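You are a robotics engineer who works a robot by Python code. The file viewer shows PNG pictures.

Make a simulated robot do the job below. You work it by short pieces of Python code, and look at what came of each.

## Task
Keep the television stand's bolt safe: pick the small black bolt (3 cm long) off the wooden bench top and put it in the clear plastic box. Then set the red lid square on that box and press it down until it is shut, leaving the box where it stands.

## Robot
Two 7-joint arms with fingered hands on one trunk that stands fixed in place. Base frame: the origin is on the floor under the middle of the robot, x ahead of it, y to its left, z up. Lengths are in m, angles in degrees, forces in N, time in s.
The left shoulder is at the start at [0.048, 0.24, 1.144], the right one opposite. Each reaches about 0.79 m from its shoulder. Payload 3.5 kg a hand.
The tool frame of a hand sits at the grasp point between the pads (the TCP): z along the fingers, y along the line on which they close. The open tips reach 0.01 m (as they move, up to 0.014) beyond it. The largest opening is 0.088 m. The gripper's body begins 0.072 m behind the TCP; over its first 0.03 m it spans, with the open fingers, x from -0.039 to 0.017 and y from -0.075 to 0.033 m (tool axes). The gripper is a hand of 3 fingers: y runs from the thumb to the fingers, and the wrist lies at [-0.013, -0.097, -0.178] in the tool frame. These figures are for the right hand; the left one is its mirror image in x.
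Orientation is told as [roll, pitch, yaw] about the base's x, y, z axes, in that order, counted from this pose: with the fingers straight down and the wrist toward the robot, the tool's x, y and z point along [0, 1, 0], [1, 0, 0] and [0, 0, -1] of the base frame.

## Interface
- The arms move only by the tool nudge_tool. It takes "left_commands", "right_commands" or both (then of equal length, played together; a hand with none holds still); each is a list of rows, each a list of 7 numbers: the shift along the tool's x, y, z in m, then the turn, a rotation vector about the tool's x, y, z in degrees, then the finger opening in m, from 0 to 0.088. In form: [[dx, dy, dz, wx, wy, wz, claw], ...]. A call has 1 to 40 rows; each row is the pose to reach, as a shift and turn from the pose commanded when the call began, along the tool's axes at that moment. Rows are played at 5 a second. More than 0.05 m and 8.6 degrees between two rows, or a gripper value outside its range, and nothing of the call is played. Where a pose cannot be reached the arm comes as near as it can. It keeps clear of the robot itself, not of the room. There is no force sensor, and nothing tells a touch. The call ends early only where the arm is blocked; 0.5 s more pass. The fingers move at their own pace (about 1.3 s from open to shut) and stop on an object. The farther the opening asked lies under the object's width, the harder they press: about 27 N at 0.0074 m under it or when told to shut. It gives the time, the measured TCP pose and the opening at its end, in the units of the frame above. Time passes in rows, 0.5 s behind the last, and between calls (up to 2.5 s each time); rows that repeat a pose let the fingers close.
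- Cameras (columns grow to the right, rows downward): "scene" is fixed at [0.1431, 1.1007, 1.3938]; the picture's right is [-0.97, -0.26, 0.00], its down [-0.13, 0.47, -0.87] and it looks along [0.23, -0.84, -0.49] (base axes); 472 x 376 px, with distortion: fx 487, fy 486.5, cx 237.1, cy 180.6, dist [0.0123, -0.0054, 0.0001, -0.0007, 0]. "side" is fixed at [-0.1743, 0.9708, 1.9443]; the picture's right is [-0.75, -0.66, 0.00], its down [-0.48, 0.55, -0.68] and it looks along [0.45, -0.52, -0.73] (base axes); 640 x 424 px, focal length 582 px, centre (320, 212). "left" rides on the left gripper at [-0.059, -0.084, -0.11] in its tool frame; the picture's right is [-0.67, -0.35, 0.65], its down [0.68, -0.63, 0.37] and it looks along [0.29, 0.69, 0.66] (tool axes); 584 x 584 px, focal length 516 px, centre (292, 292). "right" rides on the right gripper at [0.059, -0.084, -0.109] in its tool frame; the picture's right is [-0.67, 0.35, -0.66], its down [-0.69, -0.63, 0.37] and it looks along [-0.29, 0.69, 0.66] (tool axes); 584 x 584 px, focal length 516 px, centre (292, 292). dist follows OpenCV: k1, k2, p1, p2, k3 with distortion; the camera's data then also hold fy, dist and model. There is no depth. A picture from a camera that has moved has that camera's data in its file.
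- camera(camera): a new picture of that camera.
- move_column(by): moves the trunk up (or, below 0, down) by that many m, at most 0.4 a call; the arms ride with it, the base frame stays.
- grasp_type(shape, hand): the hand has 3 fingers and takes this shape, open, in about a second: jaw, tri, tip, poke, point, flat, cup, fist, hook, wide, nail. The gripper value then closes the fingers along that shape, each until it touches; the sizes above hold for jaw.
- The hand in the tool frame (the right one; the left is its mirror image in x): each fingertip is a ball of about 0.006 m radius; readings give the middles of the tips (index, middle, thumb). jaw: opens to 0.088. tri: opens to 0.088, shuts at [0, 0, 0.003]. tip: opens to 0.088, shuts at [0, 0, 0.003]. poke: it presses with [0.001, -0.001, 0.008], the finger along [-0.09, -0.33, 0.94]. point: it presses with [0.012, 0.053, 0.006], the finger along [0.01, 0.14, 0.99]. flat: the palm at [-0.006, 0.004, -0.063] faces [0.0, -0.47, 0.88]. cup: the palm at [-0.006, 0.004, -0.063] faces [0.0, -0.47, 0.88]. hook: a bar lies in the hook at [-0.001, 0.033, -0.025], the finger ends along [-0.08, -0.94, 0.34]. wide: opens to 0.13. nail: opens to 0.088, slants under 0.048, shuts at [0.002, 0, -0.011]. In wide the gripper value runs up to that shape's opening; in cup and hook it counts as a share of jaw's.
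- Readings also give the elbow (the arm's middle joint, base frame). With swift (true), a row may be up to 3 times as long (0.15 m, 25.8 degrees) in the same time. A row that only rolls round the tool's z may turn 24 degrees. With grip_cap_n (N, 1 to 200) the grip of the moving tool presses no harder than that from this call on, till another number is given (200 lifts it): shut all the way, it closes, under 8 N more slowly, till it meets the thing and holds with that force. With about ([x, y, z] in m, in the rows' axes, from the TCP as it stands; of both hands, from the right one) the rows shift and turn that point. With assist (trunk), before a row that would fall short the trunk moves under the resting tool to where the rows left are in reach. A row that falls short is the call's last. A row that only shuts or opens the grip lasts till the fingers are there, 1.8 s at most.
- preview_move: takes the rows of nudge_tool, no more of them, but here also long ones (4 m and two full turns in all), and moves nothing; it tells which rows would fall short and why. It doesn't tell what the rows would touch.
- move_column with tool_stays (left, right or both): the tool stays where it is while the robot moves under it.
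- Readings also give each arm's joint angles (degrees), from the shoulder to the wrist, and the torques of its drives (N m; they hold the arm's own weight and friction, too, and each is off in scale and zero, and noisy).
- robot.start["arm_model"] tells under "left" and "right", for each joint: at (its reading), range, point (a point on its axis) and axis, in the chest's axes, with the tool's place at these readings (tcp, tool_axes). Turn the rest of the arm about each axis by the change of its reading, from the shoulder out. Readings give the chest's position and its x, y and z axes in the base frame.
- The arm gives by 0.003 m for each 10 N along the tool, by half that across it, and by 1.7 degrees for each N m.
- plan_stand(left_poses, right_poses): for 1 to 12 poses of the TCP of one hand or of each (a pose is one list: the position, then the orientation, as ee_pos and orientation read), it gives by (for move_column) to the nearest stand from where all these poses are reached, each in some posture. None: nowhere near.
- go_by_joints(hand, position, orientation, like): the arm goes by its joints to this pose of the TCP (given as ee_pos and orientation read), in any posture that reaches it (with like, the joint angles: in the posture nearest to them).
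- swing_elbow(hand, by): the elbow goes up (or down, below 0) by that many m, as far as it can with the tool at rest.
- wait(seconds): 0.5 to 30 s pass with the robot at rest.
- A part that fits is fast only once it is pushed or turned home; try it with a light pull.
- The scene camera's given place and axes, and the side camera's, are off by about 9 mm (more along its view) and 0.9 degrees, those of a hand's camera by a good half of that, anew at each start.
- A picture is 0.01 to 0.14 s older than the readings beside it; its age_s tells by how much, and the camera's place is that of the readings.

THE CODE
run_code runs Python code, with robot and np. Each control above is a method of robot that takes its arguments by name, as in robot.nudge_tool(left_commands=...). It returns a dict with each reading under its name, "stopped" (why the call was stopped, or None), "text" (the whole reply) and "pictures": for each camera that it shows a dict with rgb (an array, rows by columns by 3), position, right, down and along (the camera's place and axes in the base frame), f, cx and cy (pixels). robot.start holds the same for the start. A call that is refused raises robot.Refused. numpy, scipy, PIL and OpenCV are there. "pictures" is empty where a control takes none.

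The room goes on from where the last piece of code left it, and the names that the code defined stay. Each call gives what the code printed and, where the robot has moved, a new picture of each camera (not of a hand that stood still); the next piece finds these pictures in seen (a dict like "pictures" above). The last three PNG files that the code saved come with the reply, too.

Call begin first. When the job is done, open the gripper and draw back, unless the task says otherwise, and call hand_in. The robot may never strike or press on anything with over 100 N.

Request:
begin()

```text
The code runs in /workdir/runs/start0.
time: 0.0
left_ee_pos: [0.3592, 0.4388, 1.1995]
left_orientation: [0.0, 0.0, -0.1]
left_opening: 0.0873
left_shape: jaw
left_fingertips: [[-0.0049, 0.0494, 0.0016], [0.0091, 0.0504, 0.0034], [0.0004, -0.0499, 0.0018]]
left_joint angles: [-10.0, 94.5, 62.8, 111.6, 137.0, -117.6, 63.6]
left_joint torques: [4.03, 7.15, 3.91, -0.99, -0.21, 0.02, 0.19]
left_elbow: [0.062, 0.5368, 1.1909]
right_ee_pos: [0.4542, 0.0319, 1.2505]
right_orientation: [0.0, 0.1, 0.1]
right_opening: 0.0875
right_shape: jaw
right_fingertips: [[0.0059, 0.0483, 0.002], [-0.0091, 0.0503, 0.0033], [-0.0002, -0.0501, 0.0011]]
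right_joint angles: [135.3, 40.8, -76.3, 90.4, -123.0, 112.6, -137.3]
right_joint torques: [8.82, 6.27, 5.51, -2.39, -0.48, -0.26, -0.04]
right_elbow: [0.2983, -0.2578, 1.3722]
trunk travel left (down, up): [-0.225, 0.23]
chest position: [0.0146, 0.0028, 1.1478]
chest axes: [[0.9899, -0.0005, -0.142], [0.0002, 1.0, -0.0017], [0.142, 0.0017, 0.9899]]
at 0 s; pictures: scene, right, left, side
```

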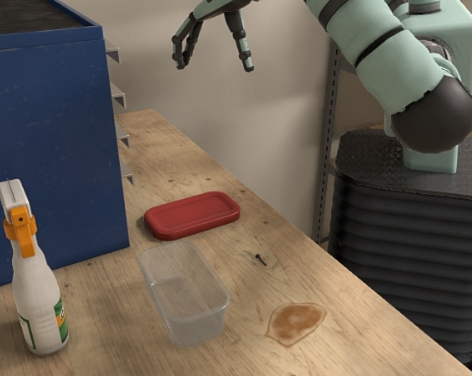

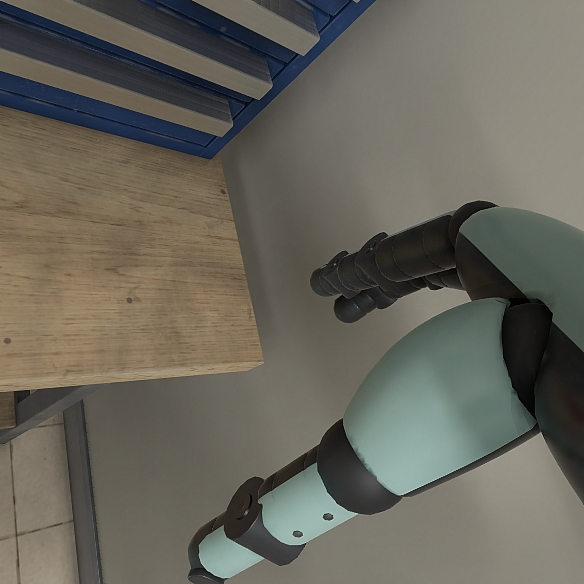

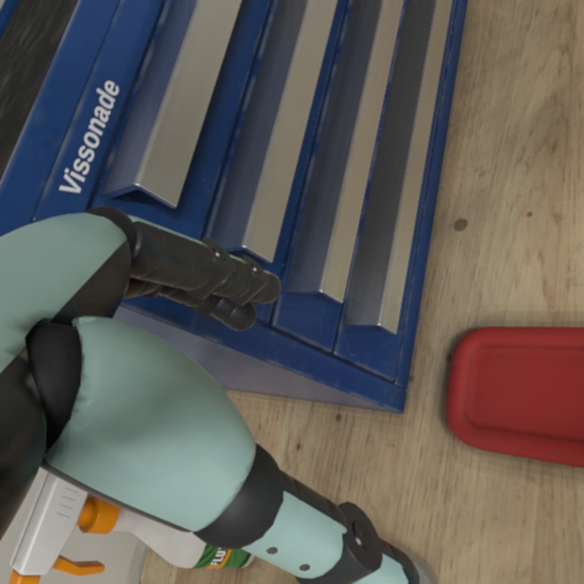

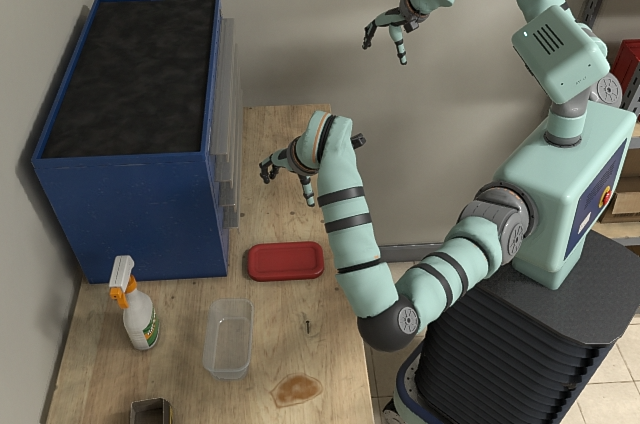

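```python
import cv2, pickle
from PIL import Image
S=robot.start
print(S.keys())
for k,p in S['pictures'].items():
    print(k,{a:(b if a!='rgb' else b.shape) for a,b in p.items()})
print(S['arm_model'])
def crop(p,box,sc,name):
    im=Image.fromarray(p['rgb'] if isinstance(p,dict) else p).crop(box)
    im=im.resize((int(im.width*sc),int(im.height*sc)),Image.BICUBIC); im.save(name)
crop(S['pictures']['scene'],(110,170,350,370),4,'a.png')
crop(S['pictures']['side'],(180,220,380,420),5,'b.png')
```

```text
dict_keys(['stopped', 'text', 'time', 'left_ee_pos', 'left_orientation', 'left_opening', 'left_shape', 'left_fingertips', 'left_joint angles', 'left_joint torques', 'left_elbow', 'right_ee_pos', 'right_orientation', 'right_opening', 'right_shape', 'right_fingertips', 'right_joint angles', 'right_joint torques', 'right_elbow', 'trunk travel left (down, up)', 'chest position', 'chest axes', 'pictures', 'arm_model'])
scene {'position': array([0.1431, 1.1007, 1.3938]), 'right': array([-0.9651, -0.2618,  0.    ]), 'down': array([-0.127 ,  0.4681, -0.8745]), 'along': array([ 0.229 , -0.844 , -0.4851]), 'f': 487.0, 'cx': 237.1, 'cy': 180.6, 'fy': 486.5, 'dist': array([ 0.0123, -0.0054,  0.0001, -0.0007,  0.    ]), 'model': 'radial', 'age_s': 0.036, 'rgb': (376, 472, 3)}
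right {'position': array([0.3679, 0.089 , 1.3614]), 'right': array([ 0.3502, -0.6702,  0.6544]), 'down': array([-0.6316, -0.6849, -0.3634]), 'along': array([ 0.6917, -0.286 , -0.6632]), 'f': 515.7, 'cx': 292.0, 'cy': 292.0, 'age_s': 0.025, 'rgb': (584, 584, 3)}
left {'position': array([0.2756, 0.3795, 1.3088]), 'right': array([-0.3493, -0.6696, -0.6554]), 'down': array([-0.6288,  0.6861, -0.3659]), 'along': array([ 0.6948,  0.2843, -0.6607]), 'f': 515.7, 'cx': 292.0, 'cy': 292.0, 'age_s': 0.043, 'rgb': (584, 584, 3)}
side {'position': array([-0.1743,  0.9708,  1.9443]), 'right': array([-0.7532, -0.6578,  0.    ]), 'down': array([-0.4794,  0.549 , -0.6847]), 'along': array([ 0.4503, -0.5157, -0.7289]), 'f': 582.5, 'cx': 320.0, 'cy': 212.0, 'age_s': 0.023, 'rgb': (424, 640, 3)}
{'left': {'at': [-9.97, 94.54, 62.81, 111.59, 137.02, -117.59, 63.57], 'range': [[-66.0, 170.0], [-23.0, 147.0], [-147.0, 147.0], [2.0, 144.0], [-164.0, 164.0], [-164.0, 164.0], [-172.0, 172.0]], 'point': [[0.0372, 0.1711, 0.0012], [0.0337, 0.2384, 0.0016], [0.0302, 0.3283, 0.0092], [0.0394, 0.5369, 0.0499], [0.097, 0.5259, 0.1259], [0.2079, 0.4467, 0.2645], [0.247, 0.4468, 0.2258]], 'axis': [[0.0009, -0.9548, -0.2971], [0.9852, 0.0517, -0.1631], [0.0384, -0.9957, -0.0838], [0.8002, 0.0809, -0.5943], [-0.5707, 0.4075, -0.7129], [-0.9013, -0.3844, -0.1999], [-0.7103, -0.0017, 0.7039]], 'slides': [False, False, False, False, False, False, False], 'tcp': [0.3293, 0.4344, 0.1024], 'tool_axes': [[0.0004, 1.0, 0.0029], [0.9896, -0.0009, 0.1437], [0.1437, 0.0028, -0.9896]]}, 'right': {'at': [135.29, 40.78, -76.26, 90.37, -122.97, 112.57, -137.27], 'range': [[-66.0, 170.0], [-23.0, 147.0], [-147.0, 147.0], [2.0, 144.0], [-164.0, 164.0], [-164.0, 164.0], [-172.0, 172.0]], 'point': [[0.0373, -0.175, 0.0006],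 [0.0512, -0.2323, 0.0331], [0.1093, -0.2496, 0.1001], [0.2479, -0.2615, 0.2611], [0.2756, -0.177, 0.297], [0.295, 0.014, 0.3276], [0.334, 0.0141, 0.2888]], 'axis': [[-0.0004, -0.9558, 0.2939], [0.7122, -0.2066, -0.6709], [0.6431, -0.191, 0.7416], [-0.7587, -0.0273, 0.6509], [0.0999, 0.9824, 0.1576], [-0.0602, 0.6384, -0.7674], [0.7091, 0.0027, -0.7051]], 'slides': [False, False, False, False, False, False, False], 'tcp': [0.4162, 0.0273, 0.1654], 'tool_axes': [[-0.0009, 1.0, 0.003], [0.9899, 0.0004, 0.1419], [0.1419, 0.0031, -0.9899]]}}
at 0 s; pictures: a.png, b.png
```

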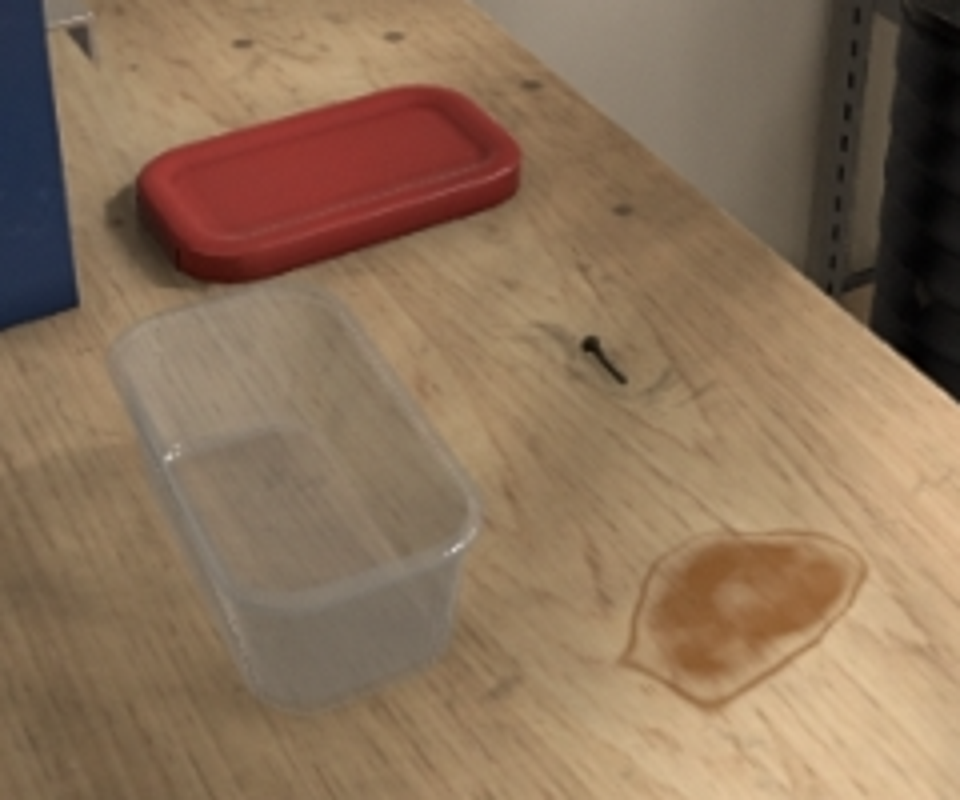

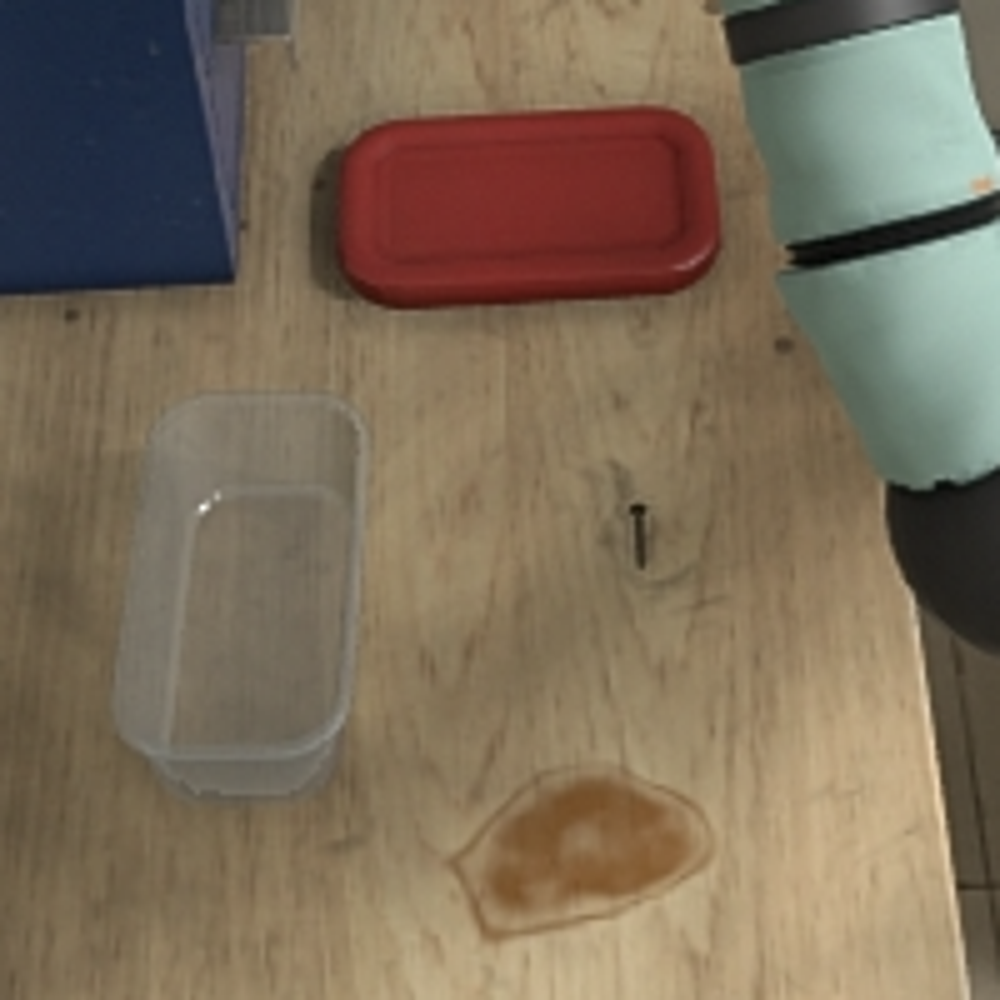

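```python
from scipy.spatial.transform import Rotation as Rot
def ray(p,u,v):
    fx=p['f']; fy=p.get('fy',fx)
    x=(u-p['cx'])/fx; y=(v-p['cy'])/fy
    if 'dist' in p:
        K=np.array([[fx,0,p['cx']],[0,fy,p['cy']],[0,0,1]])
        x,y=cv2.undistortPoints(np.array([[[u,v]]],float),K,np.array(p['dist']))[0,0]
    d=x*np.array(p['right'])+y*np.array(p['down'])+np.array(p['along'])
    return np.array(p['position']),d/np.linalg.norm(d)
def proj(p,X):
    X=np.atleast_2d(X)-np.array(p['position'])
    c=np.stack([X@p['right'],X@p['down'],X@p['along']],1)
    fx=p['f']; fy=p.get('fy',fx)
    K=np.array([[fx,0,p['cx']],[0,fy,p['cy']],[0,0,1]])
    return cv2.projectPoints(c,np.zeros(3),np.zeros(3),K,np.array(p.get('dist',np.zeros(5)),float))[0][:,0]
def tri(obs):
    A=np.zeros((3,3));b=np.zeros(3);rs=[]
    for p,u,v in obs:
        o,d=ray(p,u,v);M=np.eye(3)-np.outer(d,d);A+=M;b+=M@o;rs.append((o,M))
    X=np.linalg.solve(A,b)
    return X,[round(float(np.linalg.norm(M@(X-o))),4) for o,M in rs]
def onz(p,u,v,z):
    o,d=ray(p,u,v);return o+d*(z-o[2])/d[2]
np.set_printoptions(precision=4,suppress=True,linewidth=160)
P0=S['pictures']
sc=lambda u,v:(P0['scene'],110+u/4-.5,170+v/4-.5)
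sd=lambda u,v:(P0['side'],180+u/5-.5,220+v/5-.5)
for n,a,b in [('head',(590,344),(638,511)),('tip',(625,382),(641,568)),('knot',(623,210),(784,346)),('stainL',(622,660),(450,863)),('stainB',(710,708),(492,940)),('chest',(77,305),(234,281)),('lidc',(328,165),(530,195)),('boxc',(295,445),(243,575))]:
    print(n,tri([sc(*a),sd(*b)]))
print(tri([sd(234,281),sc(77,305),(P0['left'],403,412)]))
```

```text
head (array([0.2763, 0.4939, 0.9143]), [0.0016, 0.0016])
tip (array([0.2578, 0.5128, 0.9137]), [0.0014, 0.0014])
knot (array([0.2864, 0.3875, 0.9081]), [0.0023, 0.0023])
stainL (array([0.2269, 0.6553, 0.9169]), [0.0001, 0.0001])
stainB (array([0.1957, 0.6655, 0.9144]), [0.0007, 0.0007])
chest (array([0.4867, 0.5231, 0.9145]), [0.0034, 0.0034])
lidc (array([0.4189, 0.4064, 0.9214]), [0.0025, 0.0025])
boxc (array([0.344 , 0.641 , 0.9706]), [0.0036, 0.0036])
(array([0.4912, 0.517 , 0.9069]), [0.0048, 0.0034, 0.0017])
at 0 s; pictures: none, as the robot has not moved
```

```python
def topview(p,z,x0,x1,y0,y1,res=0.0005,grid=0.05):
    # image: up=+x, left=+y
    xs=np.arange(x1,x0,-res);ys=np.arange(y1,y0,-res)
    X,Y=np.meshgrid(xs,ys,indexing='ij')
    uv=proj(p,np.stack([X.ravel(),Y.ravel(),np.full(X.size,z)],1)).reshape(X.shape+(2,)).astype(np.float32)
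    im=cv2.remap(p['rgb'],uv[...,0],uv[...,1],cv2.INTER_CUBIC)
    im=np.ascontiguousarray(im)
    if grid:
        for x in np.arange(np.ceil(x0/grid)*grid,x1,grid):
            r=int(round((x1-x)/res));cv2.line(im,(0,r),(12,r),(0,255,255),1);cv2.putText(im,'%.2f'%x,(14,r+4),0,0.4,(0,255,255),1)
            for y in np.arange(np.ceil(y0/grid)*grid,y1,grid):
                c=int(round((y1-y)/res));cv2.drawMarker(im,(c,r),(0,255,255),cv2.MARKER_CROSS,6,1)
        for y in np.arange(np.ceil(y0/grid)*grid,y1,grid):
            c=int(round((y1-y)/res));cv2.putText(im,'%.2f'%y,(c-14,12),0,0.4,(0,255,255),1)
    return im
Image.fromarray(topview(P0['side'],0.912,0.1,0.65,0.25,0.85,0.0006)).save('a.png')
Image.fromarray(topview(P0['side'],0.975,0.2,0.5,0.5,0.8,0.0004)).save('b.png')
Image.fromarray(topview(P0['scene'],0.975,0.2,0.5,0.5,0.8,0.0004)).save('c.png')
```

```text
at 0 s; pictures: a.png, b.png, c.png
```

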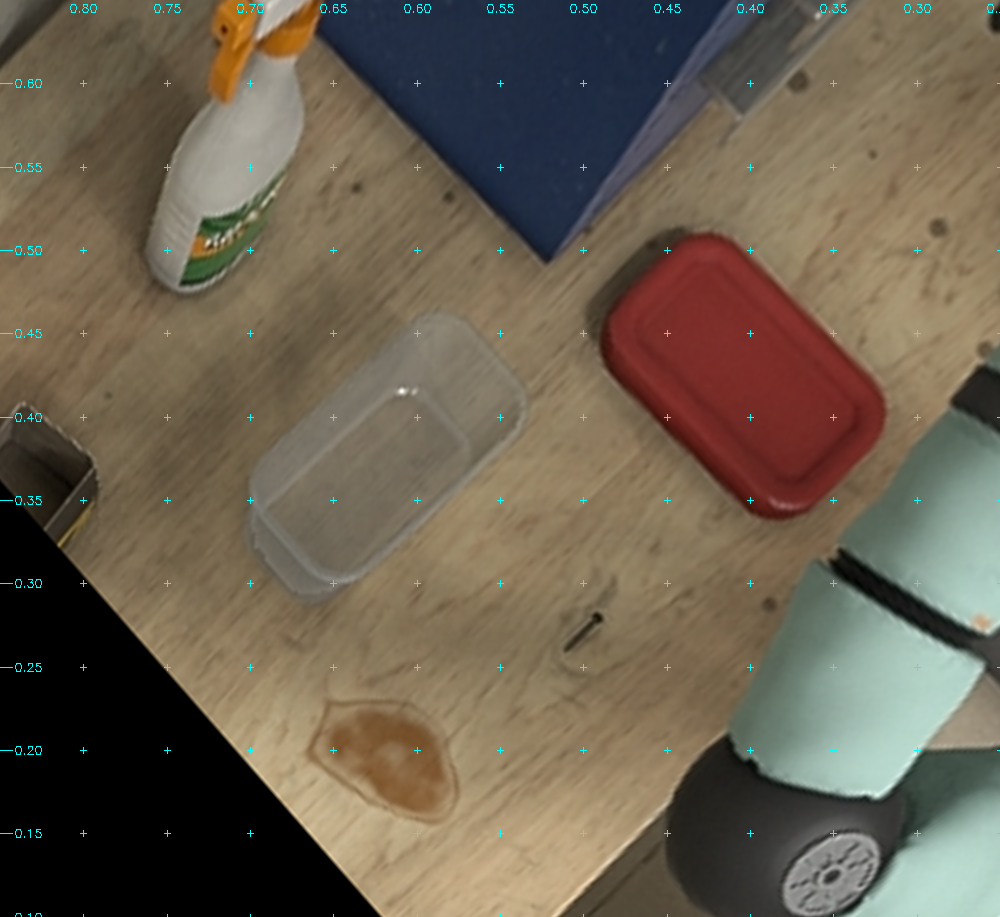

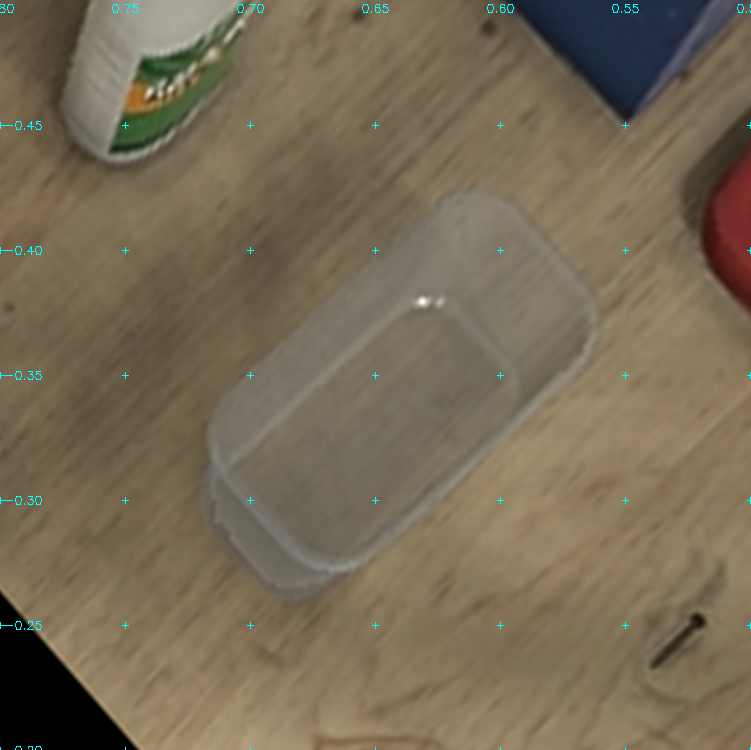

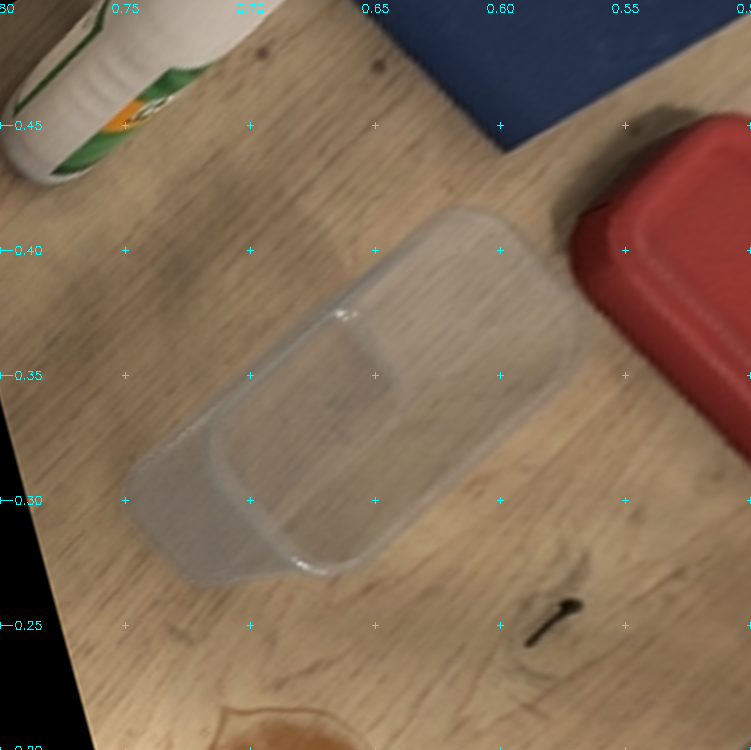

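```python
R0=np.array([[0,1,0],[1,0,0],[0,0,-1]],float).T
def Rof(o): return Rot.from_euler('xyz',o,degrees=True).as_matrix()@R0
def oof(R): return Rot.from_matrix(R@R0.T).as_euler('xyz',degrees=True)
st={'p':np.array(S['left_ee_pos']),'R':Rof(S['left_orientation']),'g':0.088,'r':S}
def rows_to(p,o,g=None,step=0.03,ang=7,hold=0,n=None):
    R1=Rof(o) if np.shape(o)==(3,) else o
    g=st['g'] if g is None else g
    d=st['R'].T@(np.array(p)-st['p']); w=Rot.from_matrix(st['R'].T@R1).as_rotvec(degrees=True)
    if n is None: n=int(max(1,np.ceil(np.linalg.norm(d)/step),np.ceil(np.linalg.norm(w)/ang)))
    rows=[[*map(float,d*k/n),*map(float,w*k/n),float(g)] for k in range(1,n+1)]
    rows+= [rows[-1]]*hold
    return rows,R1,g
def show(r):
    print('t',r['time'],'stop',r['stopped'],'pos',r['left_ee_pos'],'ori',r['left_orientation'],'open',r['left_opening'],r['left_shape'])
    print('  tips',r['left_fingertips'],'elbow',r['left_elbow'])
    print('  q',r['left_joint angles'],'tau',r['left_joint torques'])
def go(p,o,g=None,step=0.03,ang=7,hold=0,n=None,quiet=False,**kw):
    rows,R1,g=rows_to(p,o,g,step,ang,hold,n)
    r=robot.nudge_tool(left_commands=rows,**kw)
    st.update(p=np.array(p,float),R=R1,g=g,r=r)
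    if r['stopped']:
        print('STOPPED',r['text']); st.update(p=np.array(r['left_ee_pos']),R=Rof(r['left_orientation']))
    if not quiet: show(r)
    return r
def pv(p,o,g=None):
    rows,_,_=rows_to(p,o,g); r=robot.preview_move(left_commands=rows); print(r['text'])
pv([0.267,0.503,1.05],[0,0,44])
print(robot.plan_stand(left_poses=[[0.267,0.503,0.915,0,0,44],[0.345,0.64,0.93,0,0,43],[0.345,0.64,1.05,0,0,43],[0.42,0.41,0.92,0,0,-45],[0.42,0.41,1.02,0,0,-45]])['text'])
```

```text
every row is in reach
left fingertips at the last pose, as now bent (base frame): [[0.303, 0.532, 1.049], [0.294, 0.543, 1.048], [0.229, 0.467, 1.05]]
by: 0.0
at 0 s; pictures: scene, side
```

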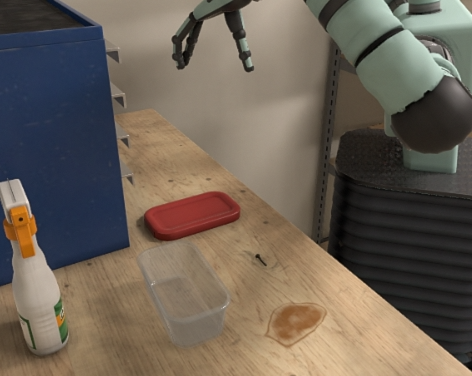

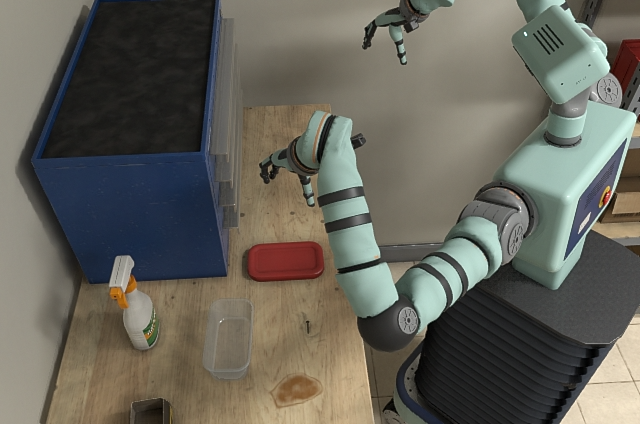

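```python
r=go([0.267,0.503,1.05],[0,0,44],step=0.02,ang=5)
views=[]
def snap(c='left'):
    p=robot.camera(camera=c)['pictures'][c]; return p
views.append(snap())
```

```text
t 3.1 stop None pos [0.2642, 0.5009, 1.0508] ori [0.0, 0.1, 43.9] open 0.0873 jaw
  tips [[-0.0049, 0.0494, 0.0016], [0.0091, 0.0504, 0.0034], [0.0004, -0.0499, 0.0018]] elbow [-0.049, 0.5211, 1.0857]
  q [-32.0, 67.1, 69.3, 138.7, 113.7, -128.1, 102.1] tau [-1.16, 6.23, 4.25, -0.12, -0.33, -0.12, 0.21]
at 3 s; pictures: scene, left, side
```

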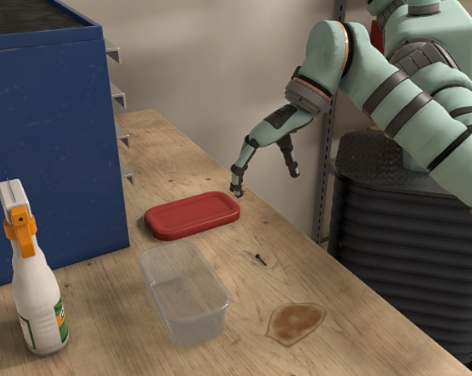

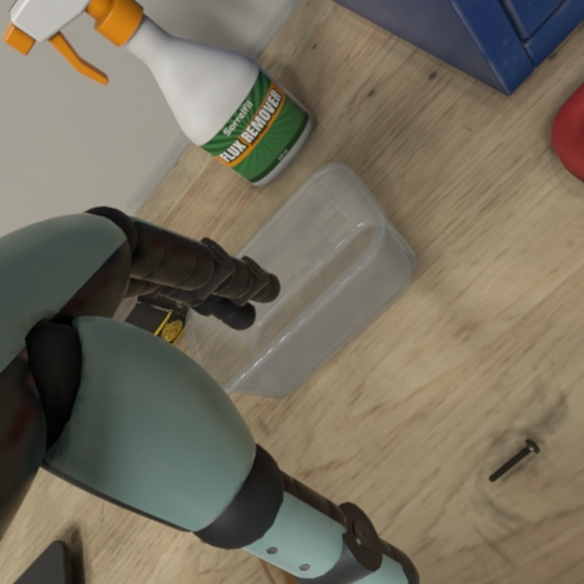

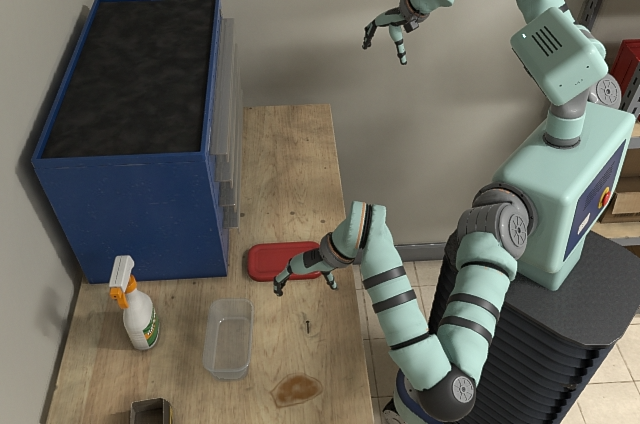

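```python
def sync(r=None):
    r=r or st['r']; st.update(p=np.array(r['left_ee_pos']),R=Rof(r['left_orientation']))
def snapv():
    r=robot.camera(camera='left'); p=dict(r['pictures']['left']); p['tcp']=np.array(st['r']['left_ee_pos']); p['ori']=np.array(st['r']['left_orientation']); views.append(p); return p
views=[]; snapv(); sync()
for p,o in [([0.27,0.58,1.10],[0,0,44]),([0.28,0.66,1.10],[0,0,10]),([0.27,0.62,1.10],[0,0,-30]),([0.34,0.48,1.08],[0,0,-45])]:
    pv(p,o)
    go(p,o,step=0.02,ang=5); sync(); snapv()
def sheet(ps,name,cols=2):
    ims=[p['rgb'] if isinstance(p,dict) else p for p in ps]
    while len(ims)%cols: ims.append(np.zeros_like(ims[0]))
    Image.fromarray(np.vstack([np.hstack(ims[i:i+cols]) for i in range(0,len(ims),cols)])).save(name)
sheet(views[1:],'a.png')
```

```text
every row is in reach
left fingertips at the last pose, as now bent (base frame): [[0.309, 0.611, 1.099], [0.3, 0.622, 1.098], [0.234, 0.546, 1.1]]
t 4.6 stop None pos [0.2698, 0.5804, 1.1004] ori [0.0, 0.2, 43.9] open 0.0873 jaw
  tips [[-0.0049, 0.0494, 0.0016], [0.0091, 0.0504, 0.0034], [0.0004, -0.0499, 0.0018]] elbow [-0.0278, 0.5267, 1.0955]
  q [-26.4, 70.3, 72.7, 120.1, 115.1, -131.1, 87.2] tau [0.29, 7.34, 3.87, 0.84, -0.36, 0.0, 0.19]
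every row is in reach
left fingertips at the last pose, as now bent (base frame): [[0.329, 0.664, 1.099], [0.327, 0.678, 1.098], [0.231, 0.651, 1.099]]
t 6.4 stop None pos [0.2804, 0.6602, 1.1003] ori [0.1, -0.2, 10.1] open 0.0873 jaw
  tips [[-0.0049, 0.0494, 0.0016], [0.0091, 0.0504, 0.0034], [0.0004, -0.0499, 0.0018]] elbow [0.0357, 0.5284, 1.0629]
  q [-5.2, 69.2, 70.1, 91.2, 121.7, -135.1, 36.4] tau [0.87, 9.38, 3.26, 2.59, -0.02, 0.17, 0.17]
every row is in reach
left fingertips at the last pose, as now bent (base frame): [[0.31, 0.591, 1.098], [0.317, 0.603, 1.097], [0.226, 0.645, 1.099]]
t 8.7 stop None pos [0.2689, 0.6202, 1.1005] ori [-0.2, -0.1, -29.9] open 0.0873 jaw
  tips [[-0.0049, 0.0494, 0.0016], [0.0091, 0.0504, 0.0034], [0.0004, -0.0499, 0.0018]] elbow [0.0099, 0.5408, 1.1044]
  q [-16.5, 75.1, 68.0, 82.8, 152.1, -136.4, 6.9] tau [1.47, 9.58, 4.03, 2.67, 0.09, 0.16, 0.2]
every row is in reach
left fingertips at the last pose, as now bent (base frame): [[0.372, 0.442, 1.077], [0.383, 0.451, 1.076], [0.305, 0.515, 1.078]]
t 10.7 stop None pos [0.3413, 0.4796, 1.079] ori [0.1, 0.6, -44.9] open 0.0873 jaw
  tips [[-0.0049, 0.0494, 0.0016], [0.0091, 0.0504, 0.0034], [0.0004, -0.0499, 0.0018]] elbow [0.049, 0.5383, 1.0912]
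  q [-5.6, 76.0, 49.0, 104.6, 148.3, -120.2, 8.5] tau [3.04, 8.2, 4.65, 1.21, 0.07, 0.1, 0.15]
at 11 s; pictures: scene, left, side, a.png
```

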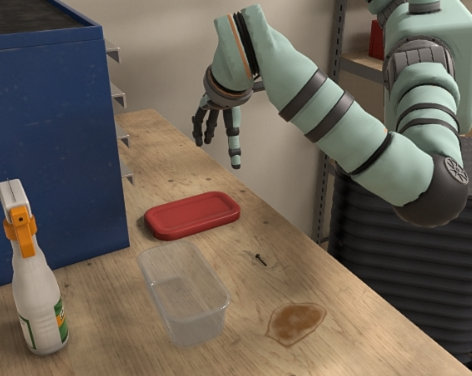

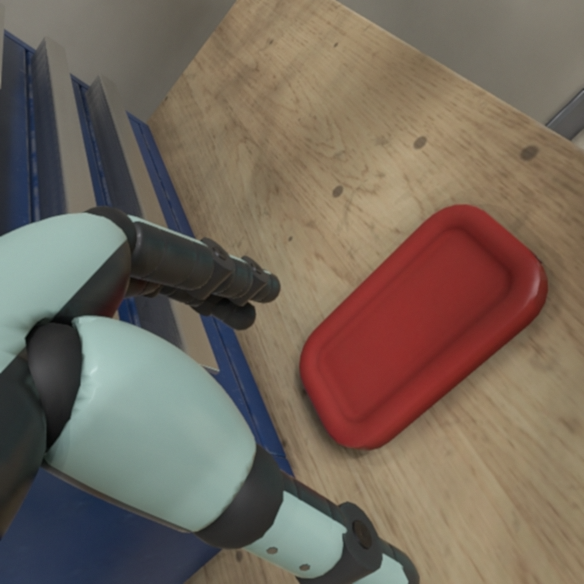

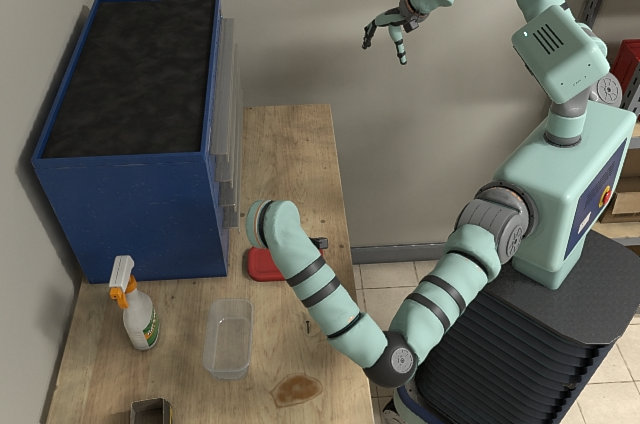

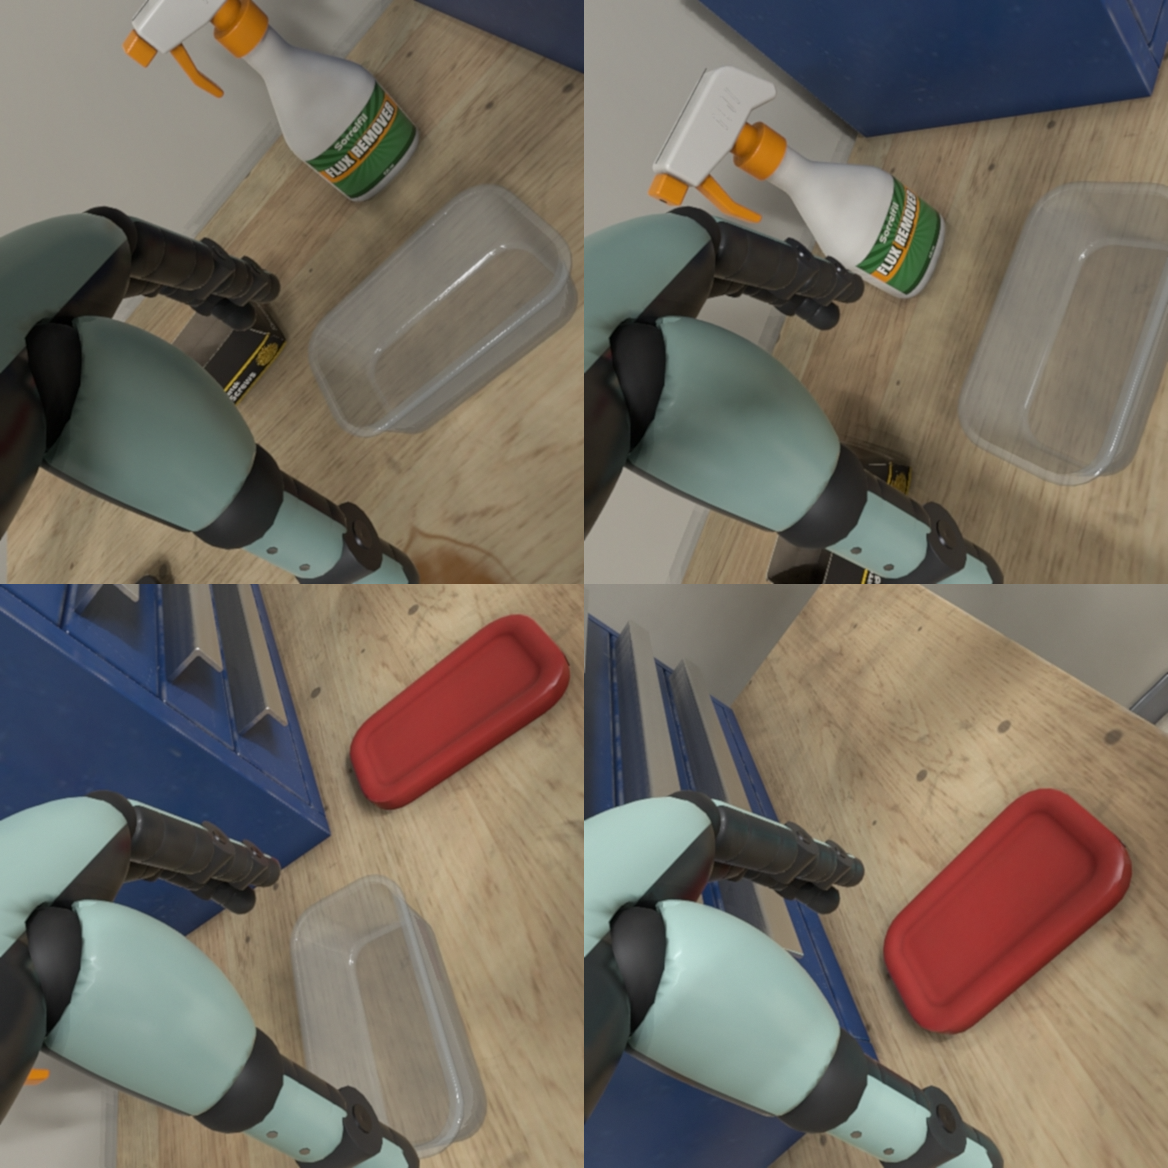

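```python
for p,o in [([0.33,0.43,1.07],[0,0,-10]),([0.30,0.50,1.07],[0,15,0]),([0.27,0.56,1.07],[-15,0,15]),([0.24,0.53,1.03],[0,0,10]),([0.25,0.52,1.02],[0,0,44])]:
    rows,_,_=rows_to(p,o); t=robot.preview_move(left_commands=rows)['text']
    if not t.startswith('every row'): print('skip',p,o,t); continue
    go(p,o,step=0.02,ang=5); sync(); snapv()
sheet(views[5:],'a.png',3)
```

```text
t 12.6 stop None pos [0.3304, 0.4305, 1.0708] ori [0.1, -0.4, -10.1] open 0.0873 jaw
  tips [[-0.0049, 0.0494, 0.0016], [0.0091, 0.0504, 0.0034], [0.0004, -0.0499, 0.0018]] elbow [0.0138, 0.5344, 1.0771]
  q [-14.9, 72.4, 57.1, 129.0, 124.4, -108.5, 47.9] tau [1.57, 7.02, 4.44, 0.0, -0.15, 0.07, 0.15]
t 13.8 stop None pos [0.2996, 0.4998, 1.0678] ori [-0.5, 14.9, -0.2] open 0.0873 jaw
  tips [[-0.0049, 0.0494, 0.0016], [0.0091, 0.0504, 0.0034], [0.0004, -0.0499, 0.0018]] elbow [-0.0014, 0.5383, 1.1296]
  q [-27.3, 79.5, 63.2, 115.6, 133.7, -119.2, 51.7] tau [1.64, 6.93, 5.16, 0.46, -0.18, 0.02, 0.15]
t 15.5 stop None pos [0.2683, 0.5612, 1.0701] ori [-14.9, 0.0, 15.1] open 0.0873 jaw
  tips [[-0.0049, 0.0494, 0.0016], [0.0091, 0.0504, 0.0034], [0.0004, -0.0499, 0.0018]] elbow [-0.0425, 0.5146, 1.0493]
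  q [-24.3, 62.0, 73.9, 111.0, 129.4, -116.6, 50.9] tau [-0.89, 7.54, 4.26, 1.7, -0.08, 0.19, 0.17]
t 16.7 stop None pos [0.242, 0.5284, 1.0313] ori [0.0, 0.1, 10.0] open 0.0873 jaw
  tips [[-0.0049, 0.0494, 0.0016], [0.0091, 0.0504, 0.0034], [0.0004, -0.0499, 0.0018]] elbow [-0.0688, 0.4907, 1.0189]
  q [-26.7, 53.2, 73.3, 128.7, 121.0, -118.4, 46.9] tau [-2.69, 6.35, 4.25, 1.47, -0.21, 0.09, 0.17]
t 18.5 stop None pos [0.2493, 0.519, 1.0199] ori [0.2, -0.2, 44.2] open 0.0873 jaw
  tips [[-0.0049, 0.0494, 0.0016], [0.0091, 0.0504, 0.0034], [0.0004, -0.0499, 0.0018]] elbow [-0.0797, 0.504, 1.0606]
  q [-36.0, 59.9, 68.2, 139.2, 103.8, -119.1, 91.1] tau [-1.59, 5.14, 4.32, 0.53, -0.35, -0.02, 0.16]
at 19 s; pictures: scene, left, side, a.png
```

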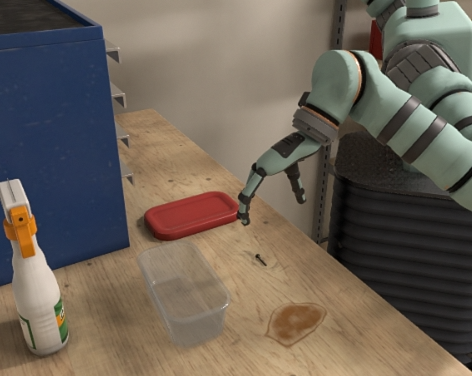

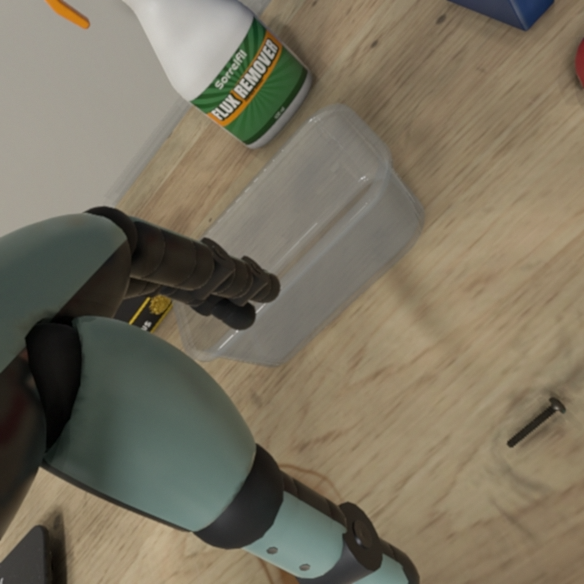

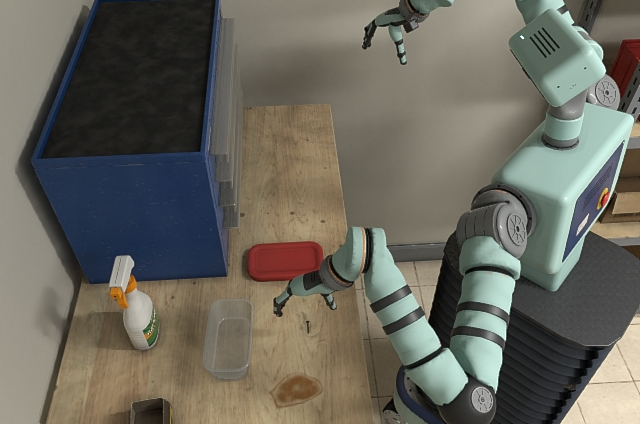

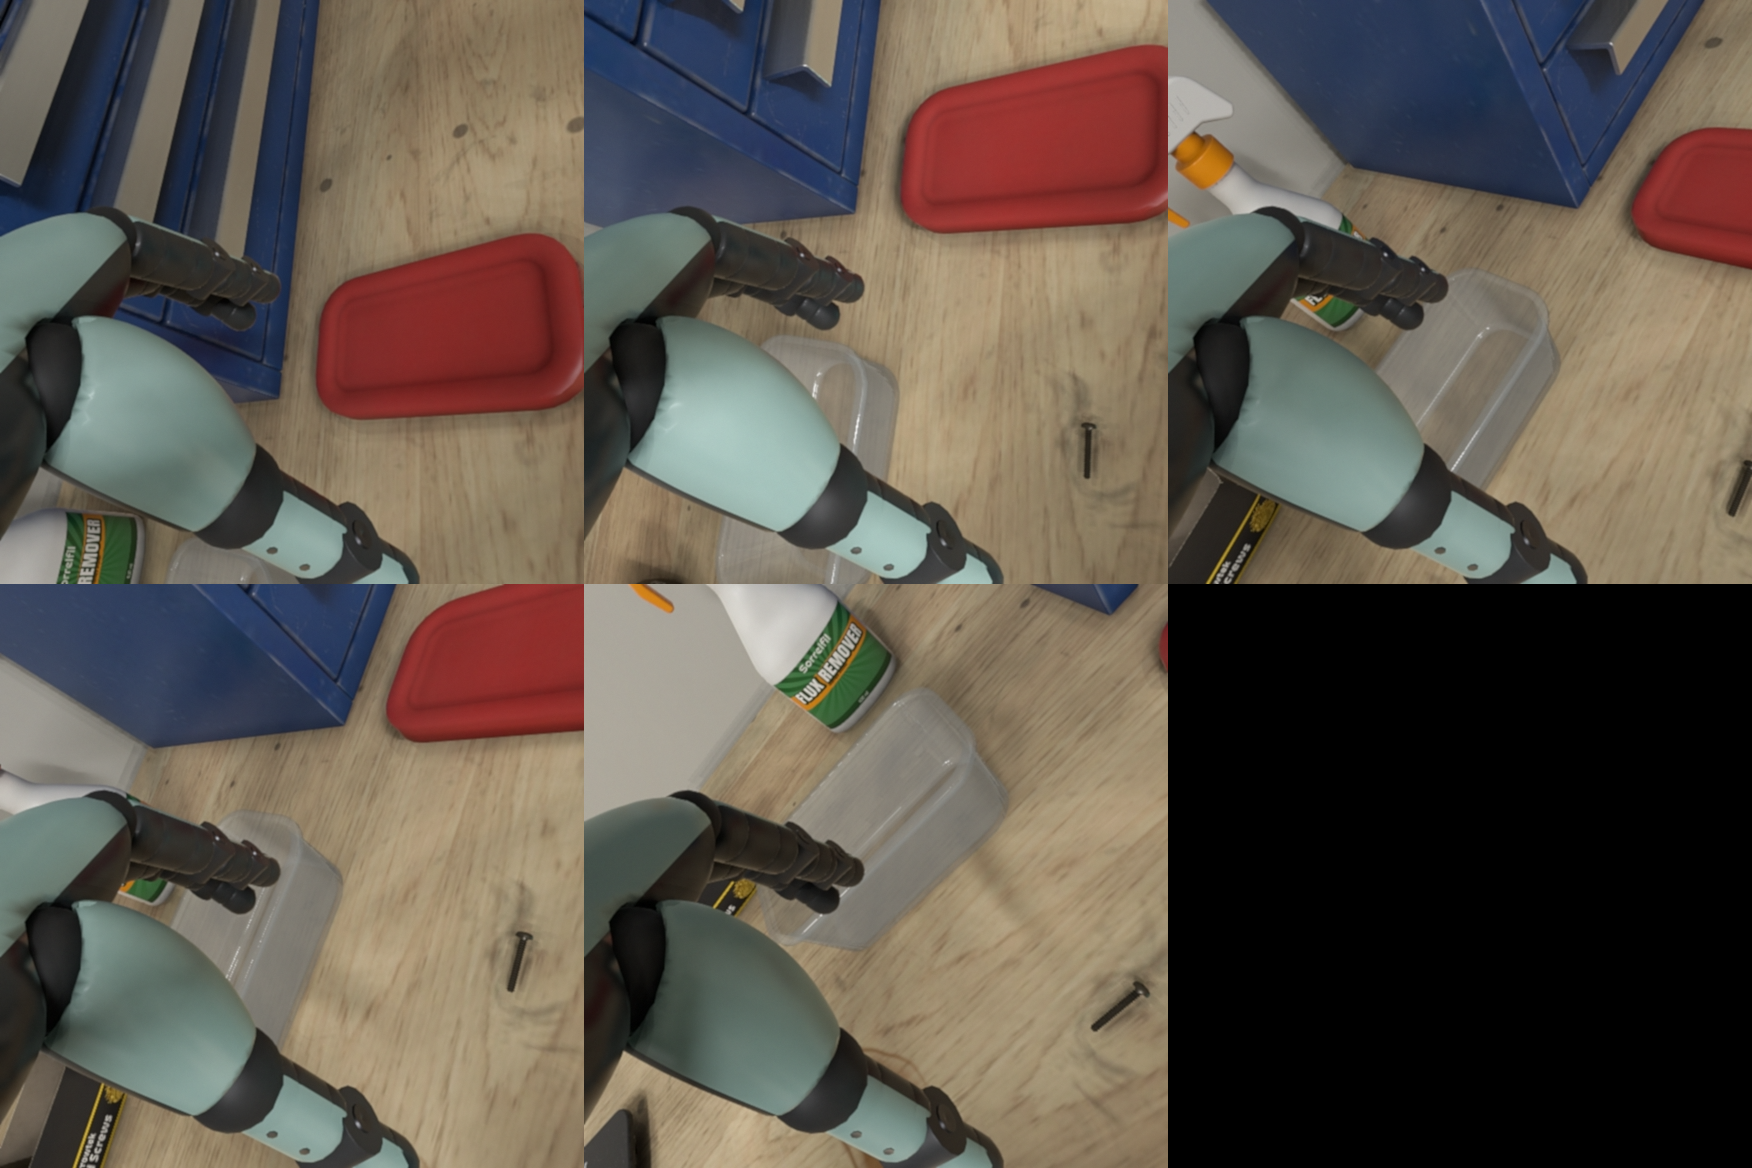

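```python
from scipy.optimize import least_squares
allv=views+[dict(P0['left'])]
fix=[dict(P0['scene']),dict(P0['side'])]
X0,X1,Y0,Y1,RES=0.1,0.75,0.1,0.9,0.0007
def woodmask(p):
    hsv=cv2.cvtColor(cv2.GaussianBlur(p['rgb'],(0,0),1.5),cv2.COLOR_RGB2HSV)
    m=((hsv[...,0]>=10)&(hsv[...,0]<=24)&(hsv[...,1]>68)&(hsv[...,1]<150)&(hsv[...,2]>60)).astype(np.uint8)
    m=cv2.morphologyEx(m,cv2.MORPH_CLOSE,np.ones((5,5),np.uint8))
    return cv2.erode(m,np.ones((5,5),np.uint8))
def rect(p,z):
    xs=np.arange(X1,X0,-RES);ys=np.arange(Y1,Y0,-RES)
    X,Y=np.meshgrid(xs,ys,indexing='ij')
    Pw=np.stack([X.ravel(),Y.ravel(),np.full(X.size,z)],1)
    D=Pw-p['position']; c=np.stack([D@p['right'],D@p['down'],D@p['along']],1)
    x=c[:,0]/c[:,2];y=c[:,1]/c[:,2]
    if 'dist' in p:
        k1,k2,p1,p2,k3=p['dist'];r2=x*x+y*y;f=1+k1*r2+k2*r2*r2
        x,y=x*f+2*p1*x*y+p2*(r2+2*x*x),y*f+p1*(r2+2*y*y)+2*p2*x*y
    u=(x*p['f']+p['cx']).reshape(X.shape).astype(np.float32);v=(y*p.get('fy',p['f'])+p['cy']).reshape(X.shape).astype(np.float32)
    g=cv2.cvtColor(p['rgb'],cv2.COLOR_RGB2GRAY).astype(np.float32)
    im=cv2.remap(g,u,v,cv2.INTER_CUBIC); m=cv2.remap(woodmask(p),u,v,cv2.INTER_NEAREST)*(c[:,2].reshape(X.shape)>0.02)
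    im=cv2.GaussianBlur(im,(0,0),1.3)-cv2.GaussianBlur(im,(0,0),7)
    return im,m.astype(np.uint8)
def matches(cams,z,srch=16,h=24,thr=0.7):
    rs=[rect(p,z) for p in cams]; out=[]
    ok=[cv2.erode(m,np.ones((2*h+9,2*h+9),np.uint8),borderValue=0) for _,m in rs]
    for i in range(len(cams)):
        for j in range(i+1,len(cams)):
            both=ok[i]&ok[j]
            for r in range(h+srch+1,both.shape[0]-h-srch-1,26):
                for c in range(h+srch+1,both.shape[1]-h-srch-1,26):
                    if not both[r,c]: continue
                    T=rs[i][0][r-h:r+h+1,c-h:c+h+1]; I=rs[j][0][r-h-srch:r+h+srch+1,c-h-srch:c+h+srch+1]
                    N=cv2.matchTemplate(I,T,cv2.TM_CCOEFF_NORMED); _,mx,_,(a,b)=cv2.minMaxLoc(N)
                    if mx<thr or a in(0,2*srch) or b in(0,2*srch): continue
                    gx=(N[b,a+1]-N[b,a-1])/2;gy=(N[b+1,a]-N[b-1,a])/2
                    H=np.array([[N[b,a+1]+N[b,a-1]-2*mx,(N[b+1,a+1]+N[b-1,a-1]-N[b+1,a-1]-N[b-1,a+1])/4],[0,N[b+1,a]+N[b-1,a]-2*mx]]);H[1,0]=H[0,1]
                    if np.linalg.eigvalsh(H).max()>-0.008: continue
                    d=-np.linalg.solve(H,[gx,gy])
                    A=[X1-r*RES,Y1-c*RES,z];B=[X1-(r+b-srch+d[1])*RES,Y1-(c+a-srch+d[0])*RES,z]
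                    out.append((i,j,*proj(cams[i],A)[0],*proj(cams[j],B)[0]))
    return np.array(out)
M=matches(allv+fix,0.91,srch=22)
print(len(M)); 
import collections; print(collections.Counter([(int(a),int(b)) for a,b in M[:,:2]]))
```

```text
1374
Counter({(11, 12): 133, (4, 11): 83, (4, 5): 70, (3, 12): 48, (3, 5): 42, (0, 9): 41, (3, 4): 39, (5, 12): 39, (0, 12): 38, (1, 12): 38, (5, 11): 38, (4, 12): 36, (4, 10): 29, (2, 12): 28, (6, 12): 28, (3, 11): 27, (5, 10): 26, (0, 11): 25, (0, 8): 24, (9, 12): 23, (0, 7): 21, (3, 10): 21, (7, 8): 21, (9, 11): 21, (0, 6): 20, (1, 2): 20, (6, 11): 20, (3, 6): 19, (0, 1): 18, (1, 9): 18, (6, 8): 16, (0, 2): 15, (0, 3): 15, (0, 10): 15, (6, 7): 15, (1, 11): 14, (8, 9): 14, (8, 12): 14, (9, 10): 14, (10, 12): 14, (7, 12): 13, (6, 9): 12, (7, 9): 12, (2, 9): 11, (3, 8): 11, (7, 10): 11, (8, 10): 11, (3, 7): 10, (3, 9): 8, (2, 11): 7, (7, 11): 7, (8, 11): 7, (4, 6): 6, (10, 11): 6, (2, 7): 5, (6, 10): 5, (1, 7): 4, (4, 8): 4, (5, 6): 4, (1, 8): 3, (2, 8): 3, (4, 7): 3, (0, 4): 2, (1, 10): 2, (2, 10): 2, (1, 3): 1, (2, 3): 1, (2, 6): 1, (5, 7): 1, (5, 8): 1})
at 19 s; pictures: none, as the robot has not moved
```

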